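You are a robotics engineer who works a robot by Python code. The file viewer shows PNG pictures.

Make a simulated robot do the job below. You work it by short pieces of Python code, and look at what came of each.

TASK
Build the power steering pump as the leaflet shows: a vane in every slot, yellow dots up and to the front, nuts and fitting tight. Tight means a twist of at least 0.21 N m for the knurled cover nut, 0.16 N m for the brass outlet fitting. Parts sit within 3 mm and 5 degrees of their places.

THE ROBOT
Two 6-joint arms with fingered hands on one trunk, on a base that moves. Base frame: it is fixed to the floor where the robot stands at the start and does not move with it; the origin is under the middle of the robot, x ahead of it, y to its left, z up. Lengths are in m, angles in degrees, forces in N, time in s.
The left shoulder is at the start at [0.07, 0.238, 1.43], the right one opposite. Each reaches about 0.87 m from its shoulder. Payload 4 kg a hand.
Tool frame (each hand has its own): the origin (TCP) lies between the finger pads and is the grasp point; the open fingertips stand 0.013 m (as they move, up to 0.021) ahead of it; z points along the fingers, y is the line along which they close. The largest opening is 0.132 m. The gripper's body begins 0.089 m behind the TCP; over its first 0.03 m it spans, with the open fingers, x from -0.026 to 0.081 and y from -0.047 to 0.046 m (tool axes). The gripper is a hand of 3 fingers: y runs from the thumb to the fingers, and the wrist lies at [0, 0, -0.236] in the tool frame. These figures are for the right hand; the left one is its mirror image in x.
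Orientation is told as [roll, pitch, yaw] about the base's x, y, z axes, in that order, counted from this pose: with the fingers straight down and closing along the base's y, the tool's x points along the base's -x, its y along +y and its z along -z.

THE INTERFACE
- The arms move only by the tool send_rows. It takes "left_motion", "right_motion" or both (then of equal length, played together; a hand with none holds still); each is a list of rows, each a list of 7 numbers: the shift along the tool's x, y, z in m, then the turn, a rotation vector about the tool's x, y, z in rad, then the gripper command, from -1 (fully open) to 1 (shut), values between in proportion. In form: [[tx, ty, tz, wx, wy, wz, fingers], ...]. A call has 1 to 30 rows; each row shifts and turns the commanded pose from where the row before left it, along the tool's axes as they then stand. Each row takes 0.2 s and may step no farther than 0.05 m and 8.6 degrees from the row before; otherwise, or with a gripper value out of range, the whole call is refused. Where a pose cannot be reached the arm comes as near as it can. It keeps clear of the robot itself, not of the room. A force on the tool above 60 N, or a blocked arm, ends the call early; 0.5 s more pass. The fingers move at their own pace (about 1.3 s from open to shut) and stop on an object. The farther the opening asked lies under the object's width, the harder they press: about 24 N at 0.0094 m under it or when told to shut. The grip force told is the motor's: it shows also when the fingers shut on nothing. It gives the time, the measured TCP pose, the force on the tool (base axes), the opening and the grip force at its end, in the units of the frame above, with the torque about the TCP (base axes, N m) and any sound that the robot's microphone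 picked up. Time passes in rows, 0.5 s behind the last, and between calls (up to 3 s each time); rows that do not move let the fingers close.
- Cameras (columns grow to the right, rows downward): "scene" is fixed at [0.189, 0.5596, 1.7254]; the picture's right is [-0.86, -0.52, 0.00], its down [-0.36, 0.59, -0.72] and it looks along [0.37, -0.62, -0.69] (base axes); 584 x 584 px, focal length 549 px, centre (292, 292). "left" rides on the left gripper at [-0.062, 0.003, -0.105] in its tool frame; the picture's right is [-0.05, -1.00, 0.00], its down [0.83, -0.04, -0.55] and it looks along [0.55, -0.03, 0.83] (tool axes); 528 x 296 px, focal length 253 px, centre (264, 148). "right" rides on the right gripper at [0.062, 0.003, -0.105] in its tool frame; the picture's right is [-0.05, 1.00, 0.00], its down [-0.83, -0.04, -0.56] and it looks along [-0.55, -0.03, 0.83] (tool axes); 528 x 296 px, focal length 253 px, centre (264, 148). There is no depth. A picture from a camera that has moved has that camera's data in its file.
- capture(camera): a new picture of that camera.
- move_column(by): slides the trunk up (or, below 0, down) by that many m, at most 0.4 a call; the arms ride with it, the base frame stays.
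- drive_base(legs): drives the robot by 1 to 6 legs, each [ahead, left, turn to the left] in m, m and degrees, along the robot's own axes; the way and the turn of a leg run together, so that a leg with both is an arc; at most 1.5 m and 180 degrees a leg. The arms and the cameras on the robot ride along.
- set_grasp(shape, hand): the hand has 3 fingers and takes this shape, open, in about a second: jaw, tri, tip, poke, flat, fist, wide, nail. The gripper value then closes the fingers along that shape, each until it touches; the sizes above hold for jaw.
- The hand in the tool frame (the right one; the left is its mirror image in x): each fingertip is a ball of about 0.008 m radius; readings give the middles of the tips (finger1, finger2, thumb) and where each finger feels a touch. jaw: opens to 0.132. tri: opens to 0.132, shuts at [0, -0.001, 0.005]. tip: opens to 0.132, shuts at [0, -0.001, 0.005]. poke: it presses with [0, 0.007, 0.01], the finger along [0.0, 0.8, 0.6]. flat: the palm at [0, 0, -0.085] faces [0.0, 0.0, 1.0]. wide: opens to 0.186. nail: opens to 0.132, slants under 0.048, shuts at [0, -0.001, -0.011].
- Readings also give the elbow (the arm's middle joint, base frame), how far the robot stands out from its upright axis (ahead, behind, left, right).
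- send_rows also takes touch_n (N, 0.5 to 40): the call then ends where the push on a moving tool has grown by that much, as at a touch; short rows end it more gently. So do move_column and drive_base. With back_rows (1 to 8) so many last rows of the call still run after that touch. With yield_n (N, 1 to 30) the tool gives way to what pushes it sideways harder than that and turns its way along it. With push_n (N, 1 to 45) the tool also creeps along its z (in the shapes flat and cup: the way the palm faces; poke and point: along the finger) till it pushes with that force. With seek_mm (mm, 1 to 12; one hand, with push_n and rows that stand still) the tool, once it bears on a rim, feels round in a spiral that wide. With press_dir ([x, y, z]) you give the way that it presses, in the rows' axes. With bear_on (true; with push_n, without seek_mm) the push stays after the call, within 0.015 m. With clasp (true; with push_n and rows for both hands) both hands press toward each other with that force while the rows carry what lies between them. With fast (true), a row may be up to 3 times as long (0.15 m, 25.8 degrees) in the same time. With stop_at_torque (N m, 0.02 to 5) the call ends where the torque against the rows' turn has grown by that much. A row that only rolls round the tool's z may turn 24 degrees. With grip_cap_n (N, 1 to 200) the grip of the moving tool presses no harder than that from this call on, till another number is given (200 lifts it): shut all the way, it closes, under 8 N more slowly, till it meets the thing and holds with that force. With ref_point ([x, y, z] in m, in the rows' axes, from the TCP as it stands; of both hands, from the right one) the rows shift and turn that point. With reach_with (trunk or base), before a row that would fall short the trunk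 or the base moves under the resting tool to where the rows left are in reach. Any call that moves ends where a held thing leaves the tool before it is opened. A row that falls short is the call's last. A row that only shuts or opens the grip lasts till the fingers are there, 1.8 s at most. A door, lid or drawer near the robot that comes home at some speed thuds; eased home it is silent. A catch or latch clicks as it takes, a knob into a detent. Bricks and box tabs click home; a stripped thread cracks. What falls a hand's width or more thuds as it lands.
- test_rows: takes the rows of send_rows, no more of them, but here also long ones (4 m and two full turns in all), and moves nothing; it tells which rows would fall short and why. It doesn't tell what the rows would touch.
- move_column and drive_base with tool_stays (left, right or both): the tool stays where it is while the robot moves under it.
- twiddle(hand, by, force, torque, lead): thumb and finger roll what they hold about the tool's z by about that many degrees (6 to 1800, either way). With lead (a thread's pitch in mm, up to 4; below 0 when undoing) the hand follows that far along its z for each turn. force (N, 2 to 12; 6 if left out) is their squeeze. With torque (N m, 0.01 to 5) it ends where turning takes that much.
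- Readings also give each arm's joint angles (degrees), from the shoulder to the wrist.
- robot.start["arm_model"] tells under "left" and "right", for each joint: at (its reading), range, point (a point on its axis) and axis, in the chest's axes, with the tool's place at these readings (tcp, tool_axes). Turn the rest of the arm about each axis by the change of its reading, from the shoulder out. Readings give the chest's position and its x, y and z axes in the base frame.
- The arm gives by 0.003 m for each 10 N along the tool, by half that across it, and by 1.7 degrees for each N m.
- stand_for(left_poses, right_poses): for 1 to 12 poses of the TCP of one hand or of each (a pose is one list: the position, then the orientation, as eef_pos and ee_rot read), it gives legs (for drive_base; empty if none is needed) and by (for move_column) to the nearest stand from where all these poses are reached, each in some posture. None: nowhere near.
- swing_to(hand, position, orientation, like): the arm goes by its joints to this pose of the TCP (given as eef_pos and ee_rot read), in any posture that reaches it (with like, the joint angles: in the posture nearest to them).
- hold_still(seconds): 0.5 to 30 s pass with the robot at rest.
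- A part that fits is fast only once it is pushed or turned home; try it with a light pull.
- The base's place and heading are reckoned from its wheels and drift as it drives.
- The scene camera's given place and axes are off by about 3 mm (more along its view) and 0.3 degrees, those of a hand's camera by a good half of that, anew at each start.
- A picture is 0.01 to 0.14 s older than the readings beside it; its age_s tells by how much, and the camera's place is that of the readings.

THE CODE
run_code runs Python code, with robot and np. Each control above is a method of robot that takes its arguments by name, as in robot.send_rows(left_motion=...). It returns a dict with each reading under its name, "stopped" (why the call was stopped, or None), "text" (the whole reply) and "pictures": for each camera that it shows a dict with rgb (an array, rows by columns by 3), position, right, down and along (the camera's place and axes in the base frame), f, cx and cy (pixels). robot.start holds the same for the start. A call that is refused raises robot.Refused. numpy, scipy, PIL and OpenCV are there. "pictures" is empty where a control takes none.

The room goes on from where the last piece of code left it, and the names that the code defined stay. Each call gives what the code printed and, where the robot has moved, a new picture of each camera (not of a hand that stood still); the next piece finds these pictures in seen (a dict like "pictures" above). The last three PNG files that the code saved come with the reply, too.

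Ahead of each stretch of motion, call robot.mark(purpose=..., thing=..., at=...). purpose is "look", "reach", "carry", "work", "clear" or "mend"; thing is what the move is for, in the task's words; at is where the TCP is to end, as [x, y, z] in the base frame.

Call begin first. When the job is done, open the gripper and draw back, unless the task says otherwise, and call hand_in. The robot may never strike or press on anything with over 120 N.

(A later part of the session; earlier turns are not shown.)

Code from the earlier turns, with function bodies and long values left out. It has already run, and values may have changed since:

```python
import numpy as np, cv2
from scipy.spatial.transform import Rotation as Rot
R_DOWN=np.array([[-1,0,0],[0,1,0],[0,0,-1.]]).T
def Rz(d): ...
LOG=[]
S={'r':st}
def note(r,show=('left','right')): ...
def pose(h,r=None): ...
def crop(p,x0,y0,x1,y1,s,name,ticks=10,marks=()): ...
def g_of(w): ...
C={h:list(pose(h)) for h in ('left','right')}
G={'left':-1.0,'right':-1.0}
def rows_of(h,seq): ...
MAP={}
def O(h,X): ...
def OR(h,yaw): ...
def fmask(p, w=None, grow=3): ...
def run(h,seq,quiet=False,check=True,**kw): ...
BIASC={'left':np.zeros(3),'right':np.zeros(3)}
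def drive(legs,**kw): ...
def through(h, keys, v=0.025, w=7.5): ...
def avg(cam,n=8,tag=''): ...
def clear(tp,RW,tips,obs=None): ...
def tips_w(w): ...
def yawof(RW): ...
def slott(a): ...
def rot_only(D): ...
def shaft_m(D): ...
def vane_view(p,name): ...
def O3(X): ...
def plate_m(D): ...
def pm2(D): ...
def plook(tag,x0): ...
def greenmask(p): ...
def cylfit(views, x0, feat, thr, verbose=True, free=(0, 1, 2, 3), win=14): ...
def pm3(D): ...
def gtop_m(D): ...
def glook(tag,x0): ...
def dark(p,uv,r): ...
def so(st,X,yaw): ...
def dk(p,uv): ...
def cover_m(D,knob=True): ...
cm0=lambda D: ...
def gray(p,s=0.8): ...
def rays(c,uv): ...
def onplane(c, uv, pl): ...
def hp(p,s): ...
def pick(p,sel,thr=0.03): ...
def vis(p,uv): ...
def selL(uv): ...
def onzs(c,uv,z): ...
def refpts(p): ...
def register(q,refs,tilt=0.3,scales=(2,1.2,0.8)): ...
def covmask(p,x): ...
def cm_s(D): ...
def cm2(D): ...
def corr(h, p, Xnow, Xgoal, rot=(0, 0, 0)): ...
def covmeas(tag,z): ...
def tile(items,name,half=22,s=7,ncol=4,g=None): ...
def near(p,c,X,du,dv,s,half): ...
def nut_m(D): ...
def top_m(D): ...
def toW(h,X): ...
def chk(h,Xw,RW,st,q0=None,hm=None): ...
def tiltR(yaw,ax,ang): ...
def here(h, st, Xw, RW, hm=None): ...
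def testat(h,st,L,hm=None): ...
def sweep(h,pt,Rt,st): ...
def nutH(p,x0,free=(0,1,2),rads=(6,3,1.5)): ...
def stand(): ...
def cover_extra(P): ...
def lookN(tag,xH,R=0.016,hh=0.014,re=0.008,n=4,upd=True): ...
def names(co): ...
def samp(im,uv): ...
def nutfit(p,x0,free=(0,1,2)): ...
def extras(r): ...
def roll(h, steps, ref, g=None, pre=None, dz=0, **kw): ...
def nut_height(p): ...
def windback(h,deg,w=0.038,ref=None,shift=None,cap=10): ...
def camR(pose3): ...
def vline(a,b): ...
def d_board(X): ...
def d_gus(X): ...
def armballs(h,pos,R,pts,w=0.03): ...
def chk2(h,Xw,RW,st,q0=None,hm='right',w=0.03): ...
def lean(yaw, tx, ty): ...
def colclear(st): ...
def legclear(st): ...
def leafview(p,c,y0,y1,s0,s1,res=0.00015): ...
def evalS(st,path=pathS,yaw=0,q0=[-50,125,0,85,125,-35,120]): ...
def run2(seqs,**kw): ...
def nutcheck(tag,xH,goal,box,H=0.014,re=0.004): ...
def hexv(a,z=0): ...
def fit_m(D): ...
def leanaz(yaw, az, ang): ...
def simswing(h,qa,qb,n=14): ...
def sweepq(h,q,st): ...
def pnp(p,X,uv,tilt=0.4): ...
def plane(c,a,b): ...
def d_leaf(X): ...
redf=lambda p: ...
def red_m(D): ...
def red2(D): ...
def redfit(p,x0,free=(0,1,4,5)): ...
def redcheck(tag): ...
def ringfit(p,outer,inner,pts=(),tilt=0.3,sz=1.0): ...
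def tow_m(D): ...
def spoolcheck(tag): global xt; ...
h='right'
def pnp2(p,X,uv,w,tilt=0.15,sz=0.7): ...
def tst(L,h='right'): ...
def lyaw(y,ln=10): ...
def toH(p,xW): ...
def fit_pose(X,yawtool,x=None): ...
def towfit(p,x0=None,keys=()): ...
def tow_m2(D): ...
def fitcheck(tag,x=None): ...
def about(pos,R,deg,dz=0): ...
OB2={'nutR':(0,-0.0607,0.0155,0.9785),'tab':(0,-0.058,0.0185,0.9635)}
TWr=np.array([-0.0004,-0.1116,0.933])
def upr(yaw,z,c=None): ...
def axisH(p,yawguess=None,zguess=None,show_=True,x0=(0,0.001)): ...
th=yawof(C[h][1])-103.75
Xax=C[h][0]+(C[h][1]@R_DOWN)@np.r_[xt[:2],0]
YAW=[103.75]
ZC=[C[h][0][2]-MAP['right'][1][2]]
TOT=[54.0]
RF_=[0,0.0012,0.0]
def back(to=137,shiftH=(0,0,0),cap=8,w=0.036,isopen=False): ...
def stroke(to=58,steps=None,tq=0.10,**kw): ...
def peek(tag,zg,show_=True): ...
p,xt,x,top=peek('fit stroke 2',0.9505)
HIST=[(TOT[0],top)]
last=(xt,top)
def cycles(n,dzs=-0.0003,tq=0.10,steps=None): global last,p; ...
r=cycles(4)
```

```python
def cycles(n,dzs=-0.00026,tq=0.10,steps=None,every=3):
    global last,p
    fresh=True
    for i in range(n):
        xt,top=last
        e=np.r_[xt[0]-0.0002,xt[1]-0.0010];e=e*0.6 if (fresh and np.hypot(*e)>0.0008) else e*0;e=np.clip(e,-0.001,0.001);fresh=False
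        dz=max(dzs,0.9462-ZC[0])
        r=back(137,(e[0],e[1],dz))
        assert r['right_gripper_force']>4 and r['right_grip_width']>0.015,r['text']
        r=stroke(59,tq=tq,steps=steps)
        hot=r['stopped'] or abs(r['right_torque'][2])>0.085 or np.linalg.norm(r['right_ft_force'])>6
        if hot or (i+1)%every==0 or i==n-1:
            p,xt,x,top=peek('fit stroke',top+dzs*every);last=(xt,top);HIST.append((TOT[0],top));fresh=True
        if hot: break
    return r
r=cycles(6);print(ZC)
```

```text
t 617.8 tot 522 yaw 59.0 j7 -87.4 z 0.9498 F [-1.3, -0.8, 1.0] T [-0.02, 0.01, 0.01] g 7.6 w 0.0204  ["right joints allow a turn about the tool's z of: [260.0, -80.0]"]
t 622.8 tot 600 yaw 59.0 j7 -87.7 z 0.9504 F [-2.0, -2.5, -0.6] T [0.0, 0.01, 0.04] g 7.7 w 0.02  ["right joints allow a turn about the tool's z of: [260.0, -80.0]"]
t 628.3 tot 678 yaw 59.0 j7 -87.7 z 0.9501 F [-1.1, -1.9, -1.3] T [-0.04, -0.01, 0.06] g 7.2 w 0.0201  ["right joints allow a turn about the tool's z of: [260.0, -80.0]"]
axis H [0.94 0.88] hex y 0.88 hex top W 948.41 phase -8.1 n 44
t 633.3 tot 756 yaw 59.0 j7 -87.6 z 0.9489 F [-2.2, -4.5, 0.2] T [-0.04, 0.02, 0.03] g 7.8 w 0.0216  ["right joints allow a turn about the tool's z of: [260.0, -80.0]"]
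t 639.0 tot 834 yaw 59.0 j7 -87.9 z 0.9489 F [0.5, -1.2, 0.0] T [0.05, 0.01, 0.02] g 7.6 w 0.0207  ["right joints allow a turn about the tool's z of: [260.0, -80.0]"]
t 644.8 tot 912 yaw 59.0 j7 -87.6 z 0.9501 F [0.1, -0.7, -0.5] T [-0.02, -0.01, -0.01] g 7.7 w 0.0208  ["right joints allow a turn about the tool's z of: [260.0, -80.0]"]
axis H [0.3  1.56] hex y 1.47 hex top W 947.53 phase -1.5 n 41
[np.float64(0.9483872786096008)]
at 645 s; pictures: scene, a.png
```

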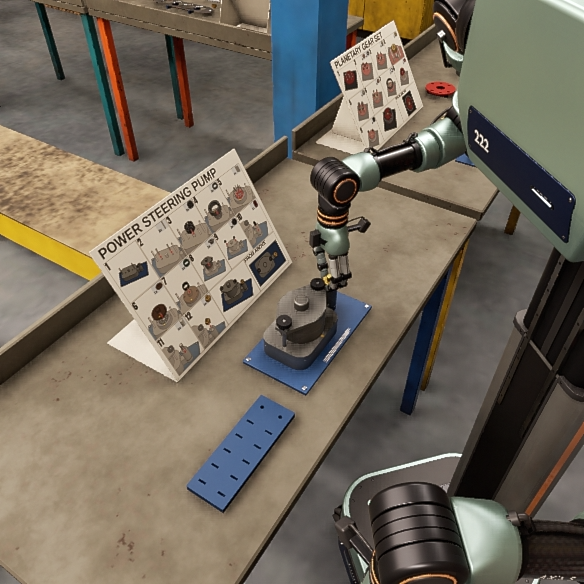

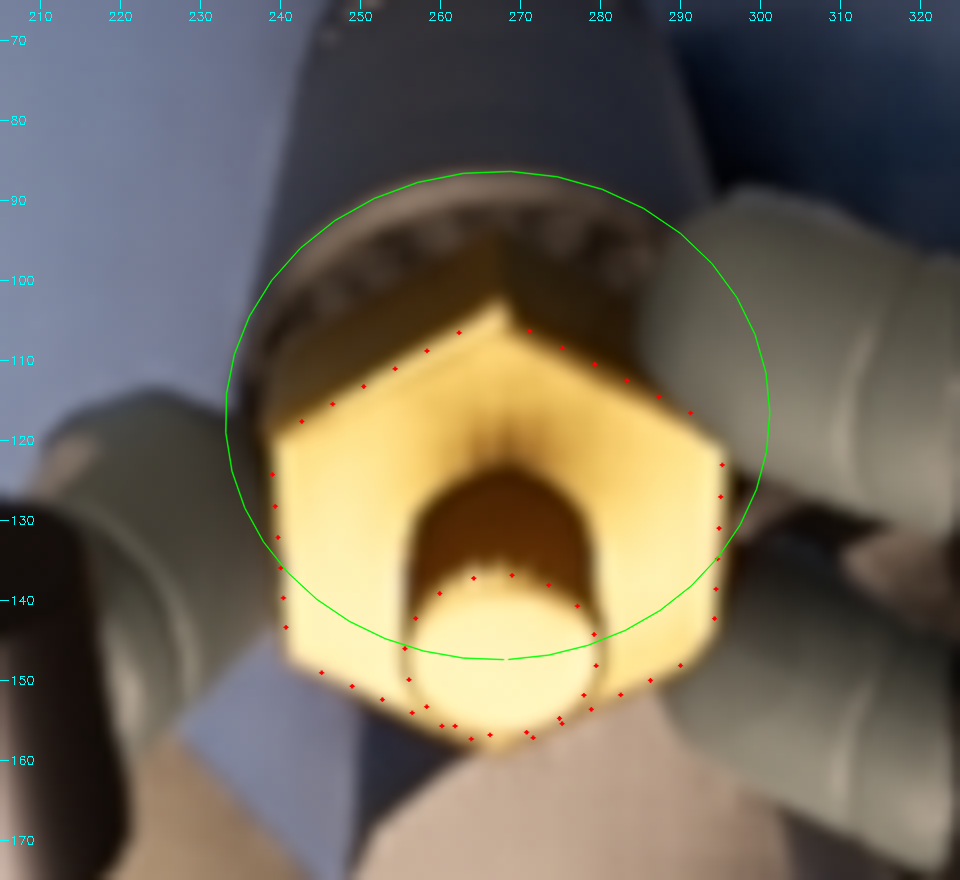

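```python
r=cycles(5,dzs=-0.00036);print(ZC)
Sx=avg('scene',12,'S fit');crop(Sx,305,255,355,305,20,'c.png')
```

```text
t 650.0 tot 990 yaw 59.0 j7 -88.0 z 0.9501 F [-0.1, -0.5, -0.1] T [-0.02, -0.01, 0.07] g 7.8 w 0.0213  ["right joints allow a turn about the tool's z of: [260.0, -80.0]"]
t 655.5 tot 1068 yaw 59.0 j7 -87.9 z 0.9478 F [-1.2, 0.6, 0.3] T [0.01, 0.0, 0.04] g 8.0 w 0.0208  ["right joints allow a turn about the tool's z of: [260.0, -80.0]"]
t 660.6 tot 1122 yaw 82.6 j7 -111.6 z 0.9489 F [0.7, 0.9, 0.2] T [0.01, -0.01, -0.01] g 7.7 w 0.0207 STOP ["right joints allow a turn about the tool's z of: [280.0, -60.0]", 'stopped in row 4 (right hand): the torque grew by the amount asked; the commanded pose is now the measured one']
axis H [0.29 0.94] hex y 0.82 hex top W 947.04 phase -10.5 n 42
[np.float64(0.9473072786096007)]
at 661 s; pictures: scene, right, a.png, c.png
```

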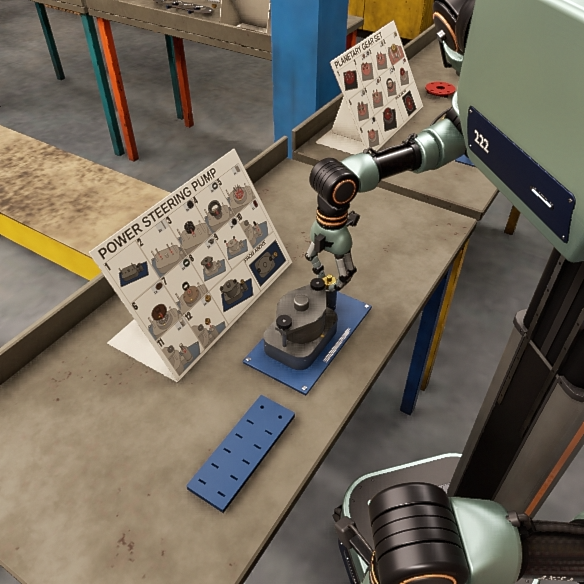

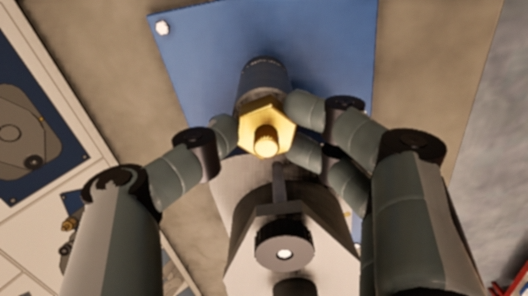

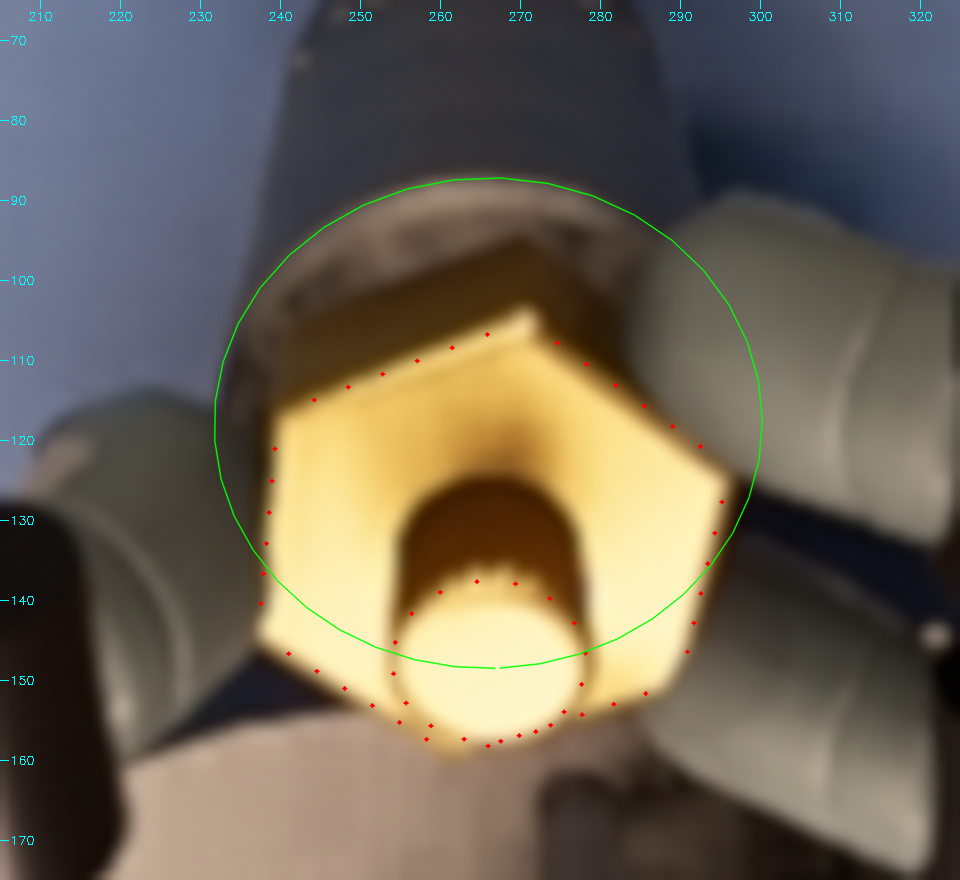

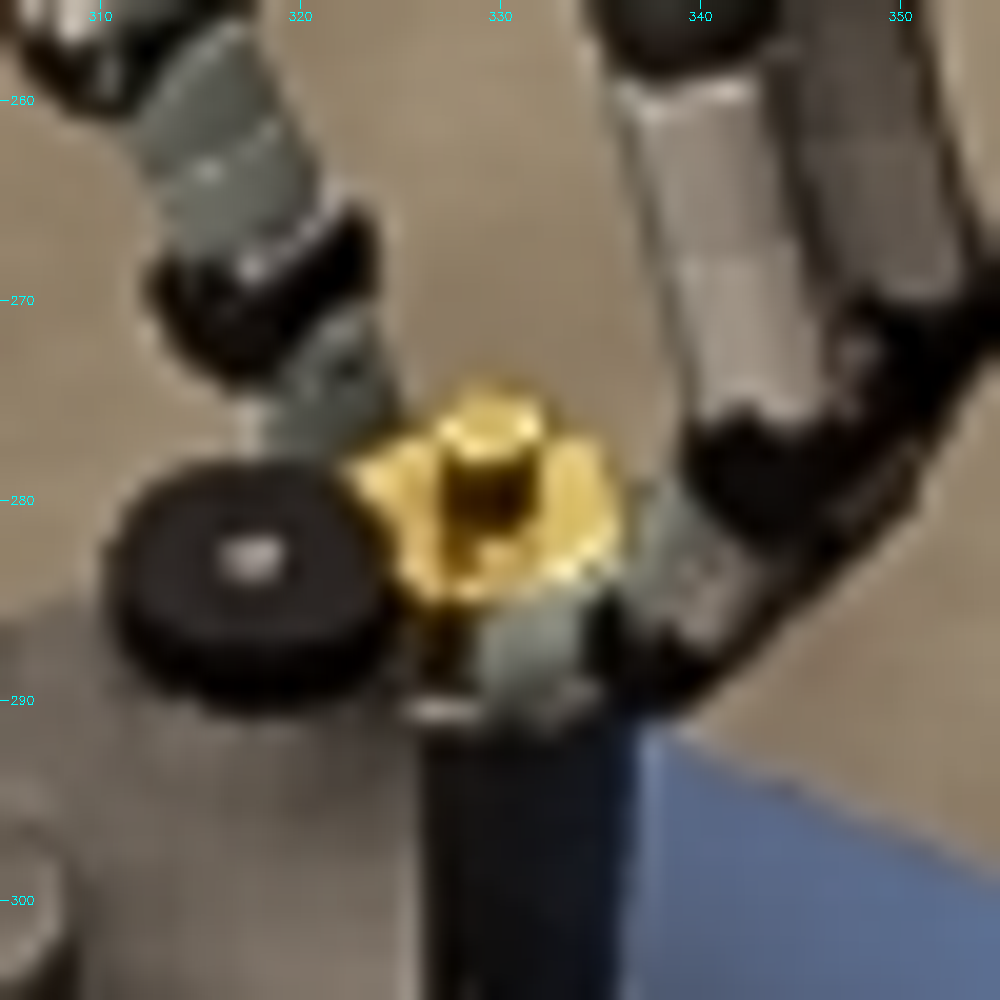

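```python
robot.mark(purpose='work',thing='brass outlet fitting',at=list(map(float,C[h][0])))
r=note(robot.send_rows(right_motion=[[0,0,0,0,0,0,1.0]]*3,grip_cap_n=24))
print(r['right_gripper_force'],r['right_grip_width'],r['right_ft_force'],r['right_torque'],r['right_fingertips'],r.get('right_touch'),extras(r))
p,xt,x,top=peek('fit firm',0.947,show_=False);ph0=x[3];y0=YAW[0]
r=stroke(steps=[1.5]*13,tq=0.22)
print(r['right_fingertips'],r.get('right_touch'))
p,xt,x,top=peek('fit tight',0.947)
print('hand turned',y0-YAW[0],'hex lag',(x[3]-ph0+30)%60-30)
```

```text
22.1 0.0207 [0.8, 1.3, 0.3] [-0.01, -0.02, 0.01] [[0.0127, 0.0179, 0.0054], [-0.0116, 0.0182, 0.0049], [0.0003, -0.0176, 0.0034]] [[0.0081, 0.0124, 0.0041], [-0.0082, 0.013, 0.0041], [-0.0003, -0.012, 0.0044]] ["right joints allow a turn about the tool's z of: [280.0, -60.0]"]
axis H [0.44 1.04] hex y 0.95 hex top W 947.37 phase -8.4 n 40
t 664.4 tot 1129 yaw 76.4 j7 -105.1 z 0.9486 F [0.9, -0.2, 0.1] T [0.02, 0.01, 0.18] g 24.3 w 0.02 STOP ["right joints allow a turn about the tool's z of: [270.0, -60.0]", 'stopped in row 6 (right hand): the torque grew by the amount asked; the commanded pose is now the measured one']
[[0.0127, 0.0179, 0.0054], [-0.0116, 0.0182, 0.0049], [0.0003, -0.0176, 0.0034]] [[0.009, 0.0139, 0.005], [-0.0093, 0.0139, 0.0052], [0.0016, -0.0122, 0.0037]]
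axis H [0.43 1.24] hex y 1.26 hex top W 947.21 phase -6.7 n 41
hand turned 6.19999999999996 hex lag 1.7000746130080486
at 664 s; pictures: scene, right, a.png
```

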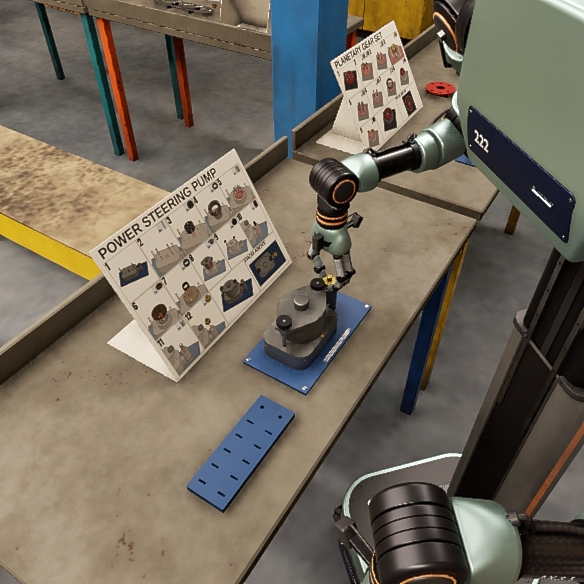

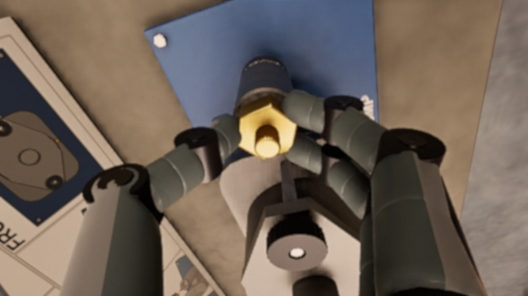

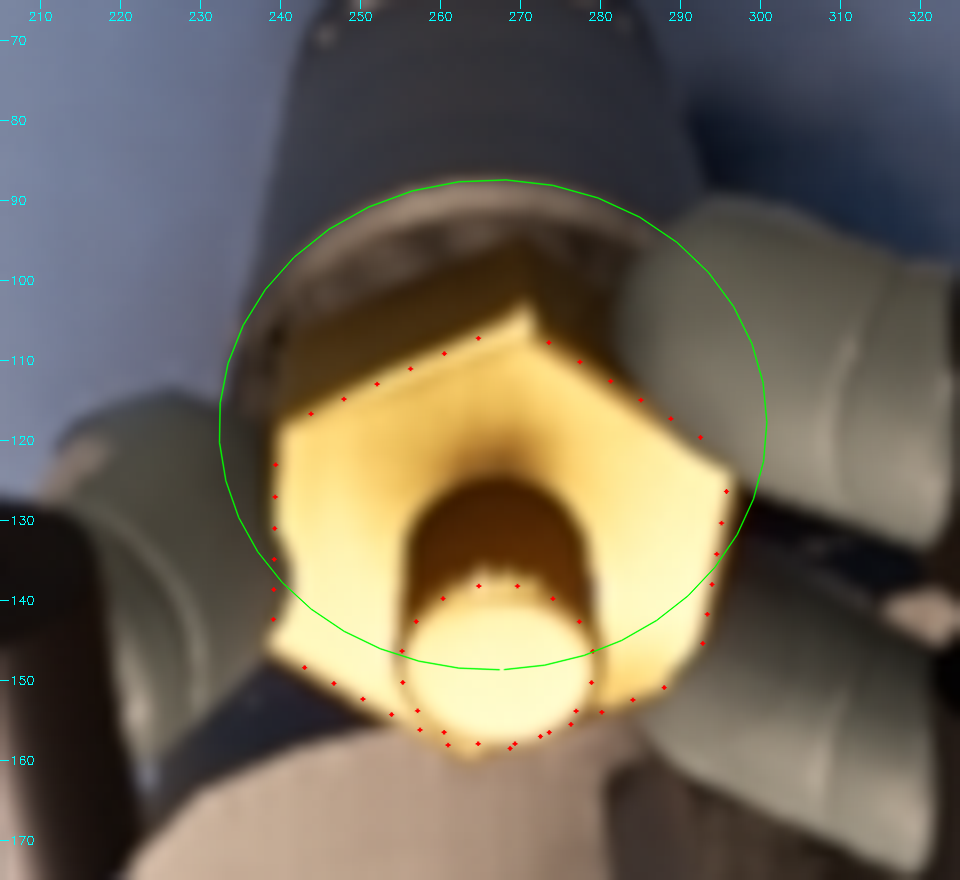

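```python
ph0=x[3];y0=YAW[0]
r=stroke(steps=[1.0]*6,tq=0.09)
p,xt,x,top=peek('fit tight2',0.947)
print('hand turned',y0-YAW[0],'hex lag',(x[3]-ph0+30)%60-30,r.get('right_touch'))
```

```text
t 666.6 tot 1133 yaw 72.5 j7 -101.4 z 0.9486 F [0.6, 0.0, 0.3] T [-0.01, 0.05, 0.25] g 24.3 w 0.02 STOP ["right joints allow a turn about the tool's z of: [270.0, -70.0]", 'stopped in row 5 (right hand): the torque grew by the amount asked; the commanded pose is now the measured one']
axis H [0.39 1.28] hex y 1.33 hex top W 946.98 phase -5.6 n 42
hand turned 3.900000000000034 hex lag 1.074273677276338 [[0.0083, 0.0144, 0.0053], [-0.0091, 0.0137, 0.0055], [0.0014, -0.0117, 0.0038]]
at 667 s; pictures: scene, right, a.png
```

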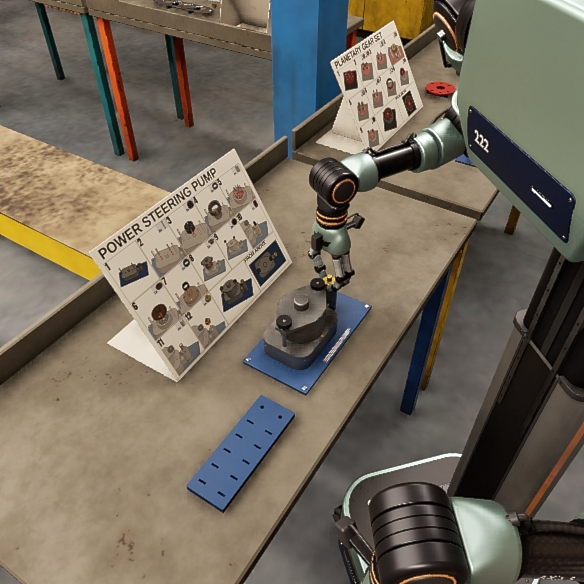

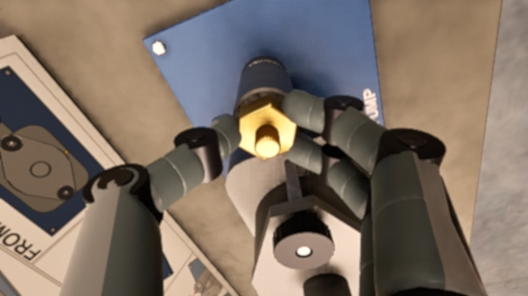

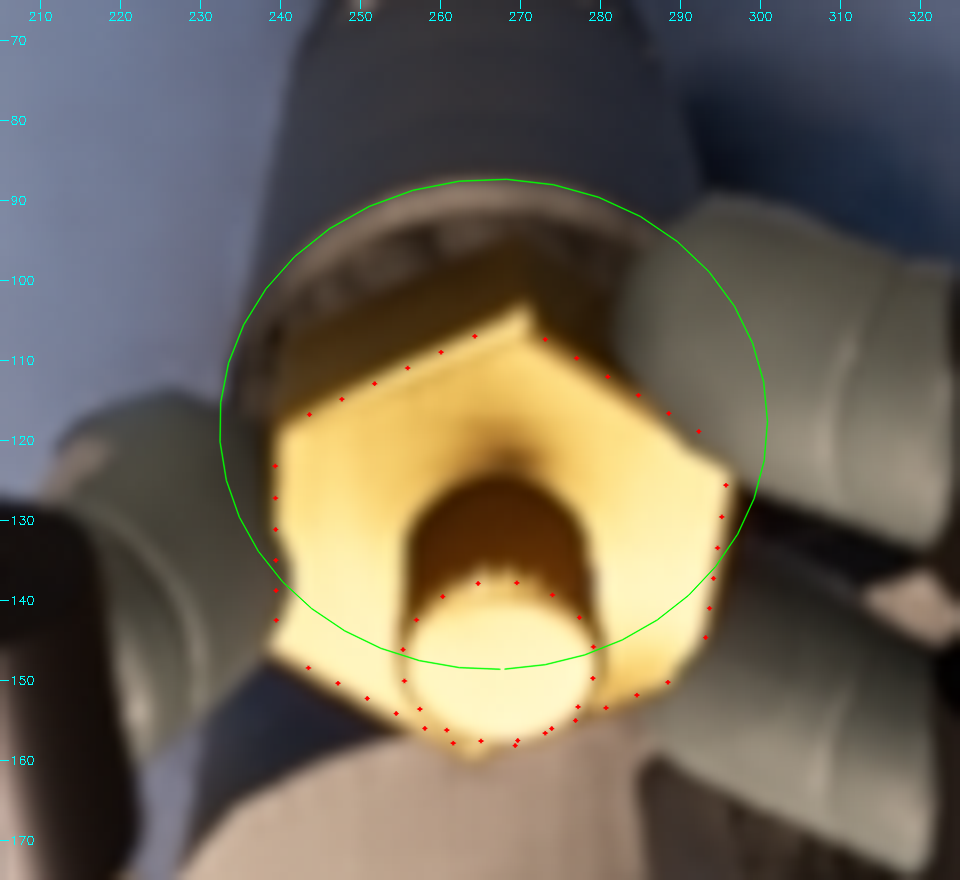

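```python
C[h]=[pose(h)[0].copy(),pose(h)[1].copy()];BIASC[h]=np.zeros(3)
t0=toW(h,C[h][0]);R0=C[h][1];XE=np.array([0.0,-0.21,1.035]);RE=OR(h,85)
seq=[(C[h][0],R0,g_of(0.042))]*2
mv=through(h,[(O(h,t0+[0,-0.002,0.03]),R0),(O(h,t0+[0.002,-0.025,0.062]),OR(h,78)),(O(h,XE),RE)],v=0.02)
seq+=[(a,b,g_of(0.042) if i<3 else -1.0) for i,(a,b,c_) in enumerate(mv)]
q=np.array(S['r']['right_joint angles']);M=Rz(-MAP[h][0])
for s in seq[1:]:
    X=toW(h,s[0]);w=(1-s[2])/2*0.132;q,e,mg,dl,db,dg=chk2(h,X,M@s[1],stand(),q0=q,w=w);print(np.round(X,3),q.round(0),'leaf',round(dl),[float(v) for v in clear(X,M@s[1],tips_w(w),OB2).values()])
robot.mark(purpose='clear',thing='brass outlet fitting',at=list(map(float,O(h,XE))))
r=run(h,seq)
p=avg('right',10,'final');crop(p,0,0,528,296,2.7,'a.png',ticks=0)
Sx=avg('scene',16,'S final');crop(Sx,240,250,380,400,7.5,'b.png',ticks=0);crop(Sx,0,0,584,584,1.9,'c.png',ticks=0)
```

```text
[ 0.002 -0.113  0.948] [ -33.   25.    0.  123.   22.  -88. -101.] leaf 131 [15.8, 15.1]
[ 0.002 -0.113  0.957] [ -33.   27.    0.  125.   23.  -89. -100.] leaf 136 [16.0, 15.2]
[ 0.002 -0.115  0.975] [-34.  30.   0. 128.  25. -91. -97.] leaf 145 [17.2, 17.5]
[ 0.002 -0.121  0.992] [-35.  36.   0. 132.  29. -91. -94.] leaf 153 [25.0, 31.3]
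[ 0.003 -0.134  1.006] [-39.  45.   0. 134.  34. -86. -90.] leaf 120 [60.5, 65.6]
[ 0.004 -0.149  1.017] [-45.  59.   0. 137.  39. -77. -82.] leaf 125 [75.2, 81.2]
[ 0.003 -0.165  1.025] [-58.  90.   0. 138.  40. -56. -59.] leaf 129 [91.7, 98.0]
[ 0.002 -0.183  1.031] [-53.  72.   0. 140.  48. -68. -79.] leaf 133 [109.2, 115.4]
[ 0.001 -0.201  1.034] [-54.  72.   0. 141.  53. -67. -85.] leaf 136 [127.1, 132.8]
[-0.    -0.21   1.035] [-55.  72.   0. 142.  56. -67. -88.] leaf 138 [135.9, 141.4]
Traceback (most recent call last):
  File "code296", line 10, in <module>
    r=run(h,seq)
  File "code31", line 7, in run
    if not t.startswith('every row'): raise RuntimeError(t)
                                      ^^^^^^^^^^^^^^^^^^^^^
RuntimeError: right hand would fall short: row 8, 9, 10, 11 (row 8: the arm can't take that pose from this posture; short by 0.004 m and 0.0 degrees; no clear posture reaches the last pose from here; it does with the base -0.1 m ahead and 0.0 to the left; it does with the tool turned by [-12.0, -9.0, 0.0] degrees about the base axes; with reach_with the robot looks for a place from which the rows are in reach)
right fingertips at the last pose, as now bent (base frame): [[0.546, -0.33, 1.03], [0.549, -0.307, 1.03], [0.583, -0.323, 1.031]]
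at 667 s; pictures: scene
```

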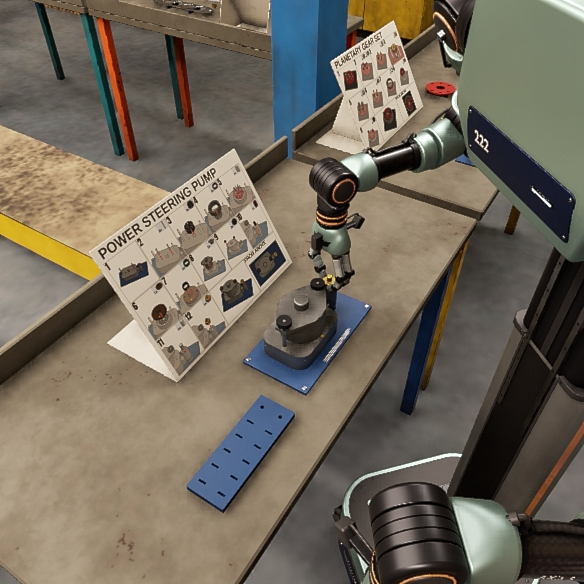

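```python
def plan(XE,yw):
    seq=[(C[h][0],R0,g_of(0.042))]*2
    mv=through(h,[(O(h,t0+[0,-0.002,0.03]),R0),(O(h,t0+[0.010,-0.018,0.056]),OR(h,74)),(O(h,XE),OR(h,yw))],v=0.02)
    return seq+[(a,b,g_of(0.042) if i<3 else -1.0) for i,(a,b,c_) in enumerate(mv)]
for XE in ([0.05,-0.22,1.01],[0.07,-0.24,1.01],[0.06,-0.25,1.0],[0.04,-0.2,1.015]):
    seq=plan(np.array(XE),75);q=np.array(S['r']['right_joint angles']);dls=[];qs=[]
    for s in seq[1:]:
        X=toW(h,s[0]);w=(1-s[2])/2*0.132;q,e,mg,dl,db,dg=chk2(h,X,M@s[1],stand(),q0=q,w=w);dls.append(round(dl));qs.append(q.round(0).astype(int).tolist())
    print(XE,dls,qs[3:],robot.test_rows(right_motion=rows_of(h,seq))['text'].split('\n')[0])
```

```text
[0.05, -0.22, 1.01] [131, 136, 144, 150, 113, 107, 102, 96, 92, 91, 92] [[-35, 35, 0, 131, 29, -91, -93], [-37, 44, 0, 133, 34, -87, -88], [-42, 56, 0, 133, 39, -79, -81], [-49, 72, 0, 133, 44, -66, -72], [-61, 96, 0, 132, 44, -47, -53], [-61, 96, 0, 132, 52, -43, -61], [-61, 96, 0, 131, 57, -40, -67], [-62, 96, 0, 131, 60, -39, -70]] right hand would fall short: row 9, 10, 11, 12 (row 9: the arm can't take that pose from this posture; short by 0.01 m and 0.0 degrees; no clear posture reaches the last pose from here; it does with the base -0.1 m ahead and 0.0 to the left; it does with the tool turned by [-13.0, -7.0, 0.0] degrees about the base axes; with reach_with the robot looks for a place from which the rows are in reach)
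[0.07, -0.24, 1.01] [131, 136, 145, 151, 112, 105, 98, 91, 86, 84, 85, 87] [[-35, 36, 0, 131, 29, -91, -93], [-38, 46, 0, 133, 35, -86, -87], [-42, 59, 0, 133, 40, -76, -80], [-51, 77, 0, 132, 45, -62, -69], [-54, 81, 0, 131, 49, -57, -69], [-55, 81, 0, 131, 57, -55, -76], [-55, 81, 0, 130, 63, -53, -82], [-56, 81, 0, 130, 67, -51, -86], [-57, 81, 0, 129, 69, -50, -88]] right hand would fall short: row 9, 10, 11, 12, 13 (row 9: the arm can't take that pose from this posture; short by 0.015 m and 0.0 degrees; no clear posture reaches the last pose from here; it does with the base -0.1 m ahead and 0.0 to the left; it does with the tool turned by [-9.0, -29.0, 0.0] degrees about the base axes; with reach_with the robot looks for a place from which the rows are in reach)
[0.06, -0.25, 1.0] [131, 136, 145, 151, 111, 104, 97, 91, 88, 89, 93, 97] [[-35, 37, 0, 131, 30, -90, -92], [-38, 47, 0, 133, 35, -85, -87], [-43, 59, 0, 132, 40, -76, -80], [-51, 76, 0, 132, 44, -61, -70], [-55, 82, 0, 131, 47, -55, -68], [-58, 83, 0, 131, 56, -51, -75], [-59, 83, 0, 130, 63, -49, -81], [-61, 83, 0, 130, 68, -46, -87], [-62, 83, 0, 129, 70, -45, -89]] right hand would fall short: row 9, 10, 11, 12, 13 (row 9: the arm can't take that pose from this posture; short by 0.014 m and 0.0 degrees; no clear posture reaches the last pose from here; it does with the base -0.071 m ahead and -0.071 to the left; it does with the tool turned by [-9.0, -29.0, 0.0] degrees about the base axes; with reach_with the robot looks for a place from which the rows are in reach)
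[0.04, -0.2, 1.015] [131, 136, 146, 151, 112, 107, 102, 97, 96] [[-35, 38, 0, 132, 30, -90, -92], [-39, 49, 0, 133, 36, -84, -85], [-45, 65, 0, 133, 42, -72, -76], [-57, 90, 0, 133, 44, -53, -57], [-64, 104, 0, 133, 51, -38, -55], [-64, 104, 0, 133, 55, -36, -60]] right hand would fall short: row 8, 9, 10 (row 8: the arm can't take that pose from this posture; short by 0.008 m and 0.0 degrees; the last pose is in reach with the trunk moved by -0.6 m; with reach_with the robot looks for a place from which the rows are in reach)
at 667 s; pictures: scene
```

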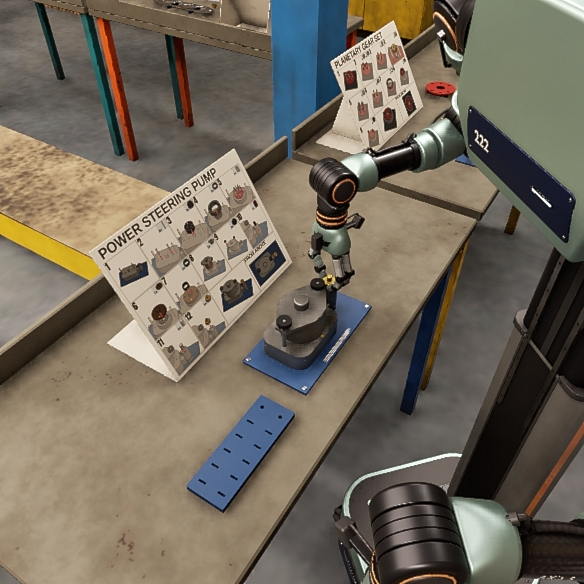

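```python
XE=t0+[0.003,0.002,0.075]
mv=through(h,[(O(h,XE),R0)],v=0.02)
seq=[(C[h][0],R0,g_of(0.042))]*2+[(a,b,g_of(0.042) if i<3 else -1.0) for i,(a,b,c_) in enumerate(mv)]
for s in seq[1:]:
    X=toW(h,s[0]);w=(1-s[2])/2*0.132;print(np.round(X,3),[float(v) for v in clear(X,M@s[1],tips_w(w),OB2).values()])
bx,by,bh=S['r']['robot x, y, heading'];d=Rz(bh)@[-0.15,0,0];print('leg',legclear((bx+d[0],by+d[1],bh)),'col',colclear((bx+d[0],by+d[1],bh)))
robot.mark(purpose='clear',thing='brass outlet fitting',at=list(map(float,O(h,XE)+d)))
r=run(h,seq)
p=avg('right',10,'final');crop(p,100,0,430,296,3.6,'a.png',ticks=0)
r=drive([[-0.15,0.0,0.0]])
Sx=avg('scene',16,'S final');crop(Sx,240,250,380,400,7.5,'b.png',ticks=0)
p2=avg('right',10,'final2');crop(p2,0,0,528,296,2.7,'c.png',ticks=0)
```

```text
[ 0.002 -0.113  0.948] [15.8, 15.1]
[ 0.002 -0.113  0.957] [15.4, 14.6]
[ 0.003 -0.112  0.976] [14.6, 15.1]
[ 0.003 -0.112  0.995] [16.5, 25.6]
[ 0.004 -0.111  1.013] [50.5, 57.9]
[ 0.005 -0.111  1.023] [55.6, 64.4]
leg 194.32197162990332 col 260.31999129987014
t 669.9 right [ 0.574  -0.2191  1.0216] [0.7, 0.2, 70.3] F [0.1, 0.1, -0.3] T [0.01, 0.0, 0.0] w 0.1307 g 0.2 stop: None
   meas-cmd mm [-0.2  2.5 -2. ] deg [-0.19  0.07 -0.4 ] q [-33.0, 38.1, 0.0, 135.6, 31.9, -95.3, -88.2]
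base [0.0717, -0.2933, 45.9] chest [0.0776, -0.2913, 1.4818] stop None
t 671.5 left [0.1036 0.2334 1.035 ] [0.2, 0.0, -25.1] F [0.1, 0.2, -1.2] T [-0.04, 0.03, 0.0] w 0.0592 g 0.0 stop: None
t 671.5 right [ 0.4689 -0.3295  1.021 ] [0.7, 0.3, 70.3] F [0.1, -0.2, 0.3] T [0.0, 0.03, 0.01] w 0.1307 g 0.0 stop: None
at 671 s; pictures: scene, right, left, a.png, b.png, c.png
```

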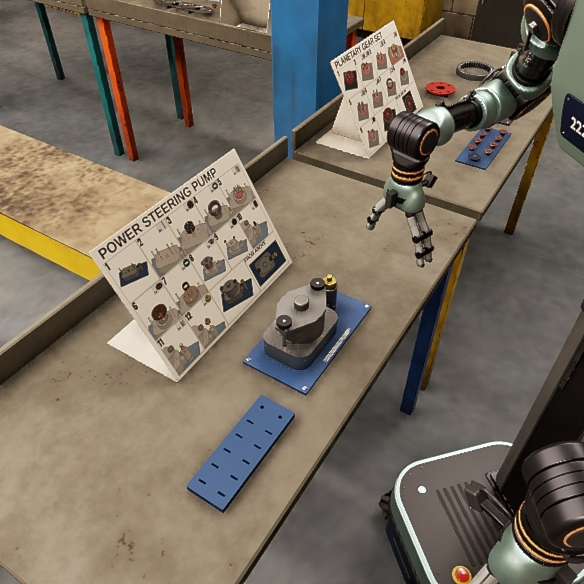

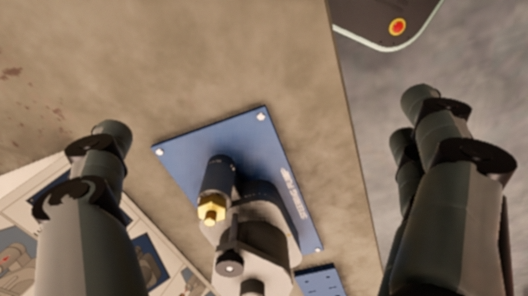

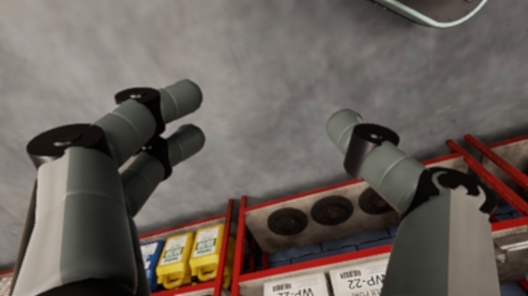

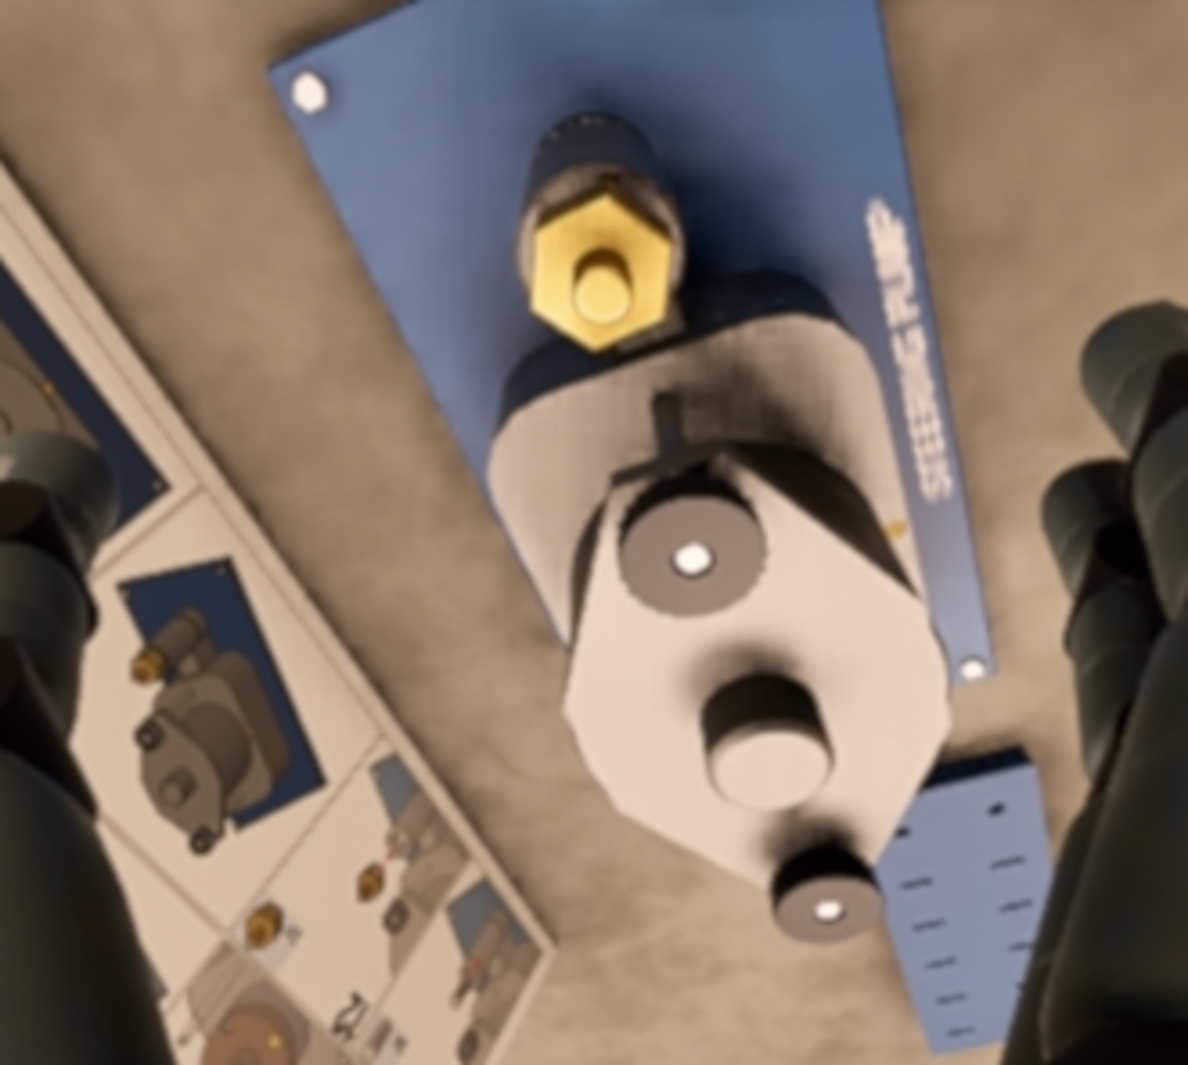

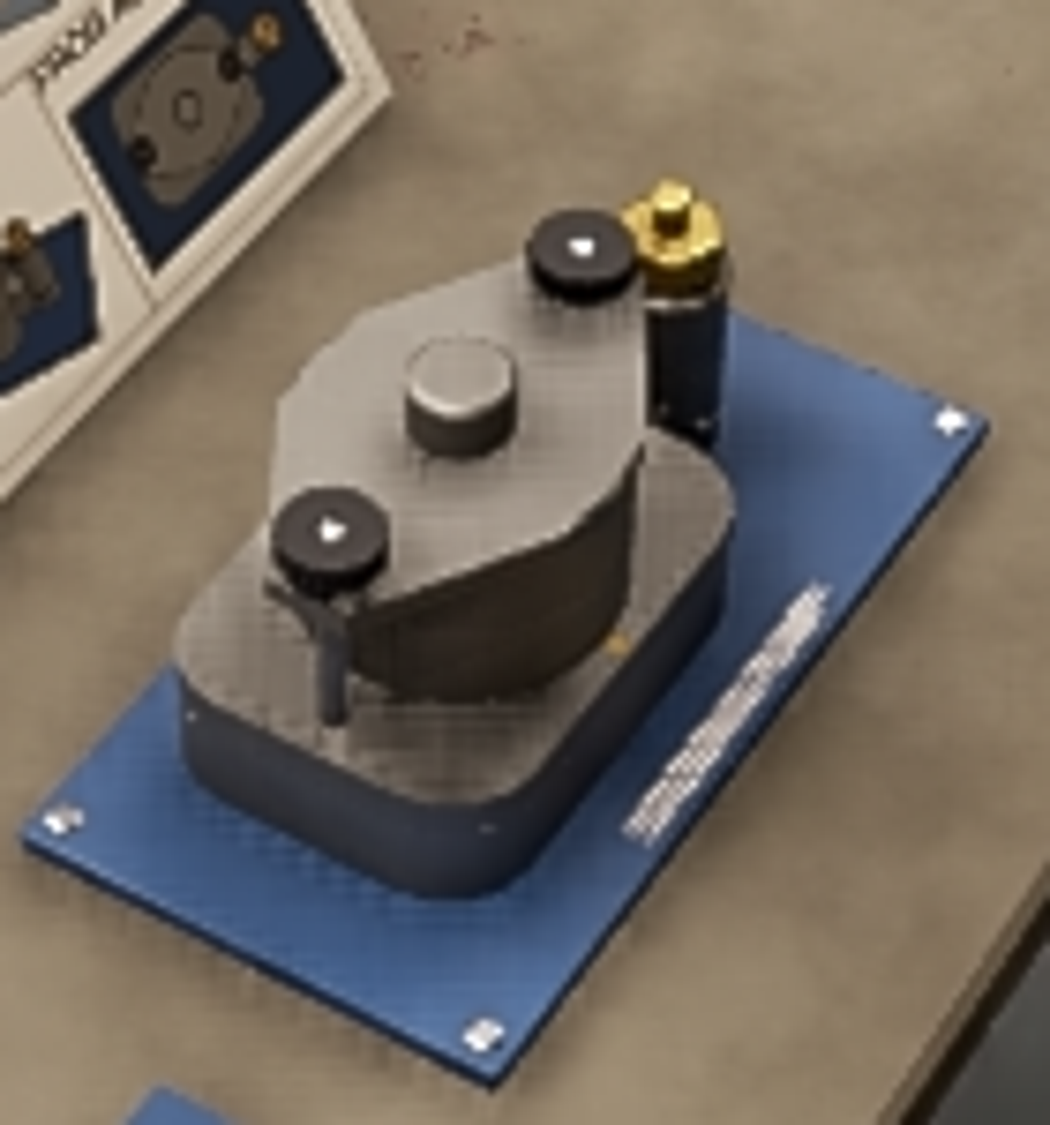

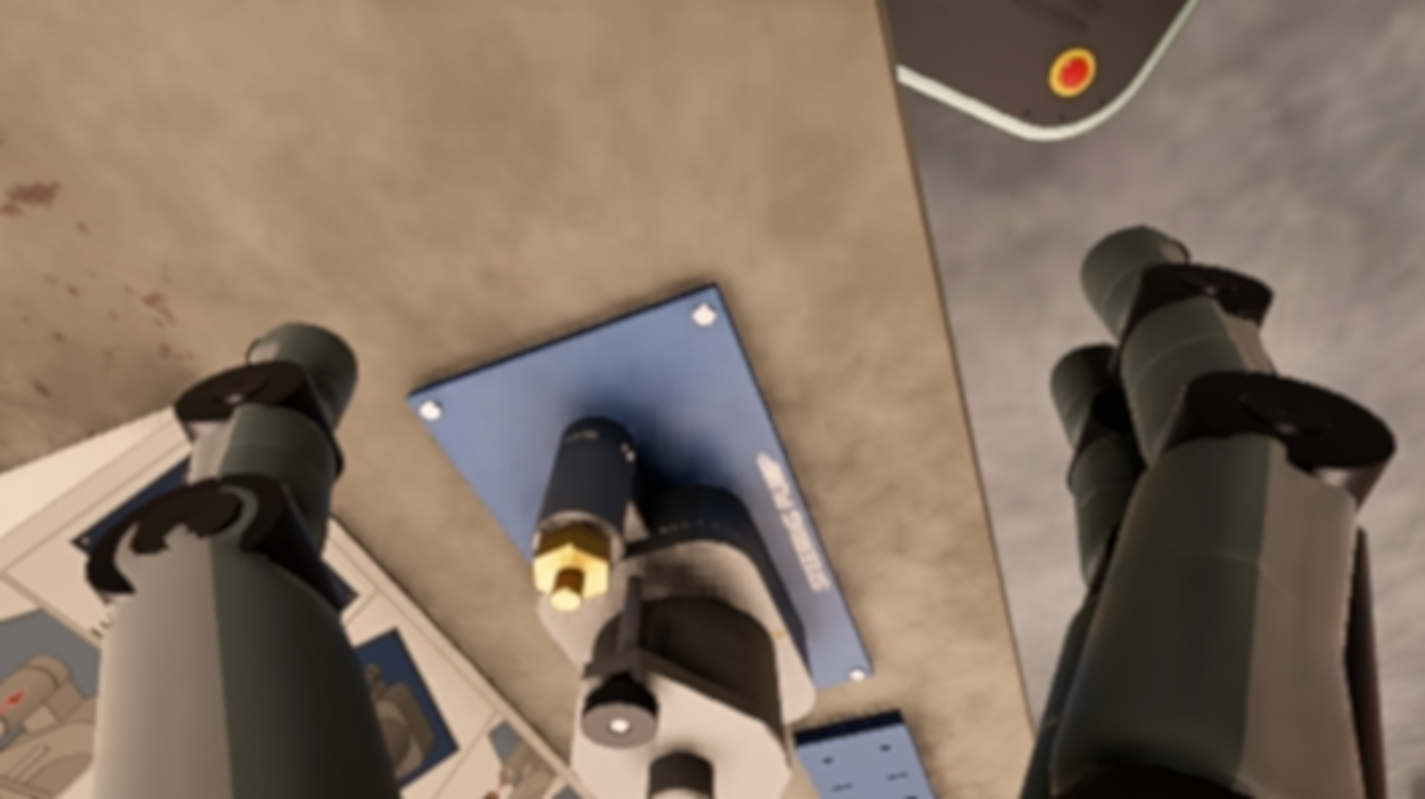

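```python
for l in LOG:
    if 416<l['time_s']<429: print(l['time_s'],l['right_joint angles'][6],l['right_torque'],l['right_gripper_force'],l['right_grip_width'],l['right_ft_force'],l['stopped'])
import linecache
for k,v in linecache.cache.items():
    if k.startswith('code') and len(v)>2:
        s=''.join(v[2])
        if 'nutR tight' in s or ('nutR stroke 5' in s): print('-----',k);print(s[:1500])
crop(p2,185,175,245,235,17,'a.png');crop(Sx,312,265,347,300,28,'b.png')
```

```text
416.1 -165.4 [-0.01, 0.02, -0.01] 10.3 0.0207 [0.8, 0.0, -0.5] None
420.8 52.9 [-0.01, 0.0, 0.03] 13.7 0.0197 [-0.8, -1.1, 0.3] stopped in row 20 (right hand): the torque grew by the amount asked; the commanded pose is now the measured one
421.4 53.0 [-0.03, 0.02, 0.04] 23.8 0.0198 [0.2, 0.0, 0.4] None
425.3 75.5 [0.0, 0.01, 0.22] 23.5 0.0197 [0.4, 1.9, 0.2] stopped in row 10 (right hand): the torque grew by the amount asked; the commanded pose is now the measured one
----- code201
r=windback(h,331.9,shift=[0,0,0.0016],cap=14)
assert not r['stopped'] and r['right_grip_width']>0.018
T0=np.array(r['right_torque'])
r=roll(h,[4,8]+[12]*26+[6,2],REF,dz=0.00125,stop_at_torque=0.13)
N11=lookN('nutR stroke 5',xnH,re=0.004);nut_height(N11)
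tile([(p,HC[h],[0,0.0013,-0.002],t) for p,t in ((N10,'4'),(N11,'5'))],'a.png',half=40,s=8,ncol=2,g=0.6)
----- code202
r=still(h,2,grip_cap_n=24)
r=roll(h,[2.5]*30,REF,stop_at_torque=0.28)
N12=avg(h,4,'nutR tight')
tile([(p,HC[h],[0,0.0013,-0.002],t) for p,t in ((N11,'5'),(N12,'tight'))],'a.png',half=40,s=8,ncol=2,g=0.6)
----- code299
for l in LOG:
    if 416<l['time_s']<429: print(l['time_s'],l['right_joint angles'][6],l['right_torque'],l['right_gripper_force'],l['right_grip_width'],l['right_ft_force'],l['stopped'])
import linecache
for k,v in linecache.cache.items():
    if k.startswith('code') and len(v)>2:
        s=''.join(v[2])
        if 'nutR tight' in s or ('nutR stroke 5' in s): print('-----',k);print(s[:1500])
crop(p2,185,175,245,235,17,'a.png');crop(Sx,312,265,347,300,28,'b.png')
at 671 s; pictures: a.png, b.png
```

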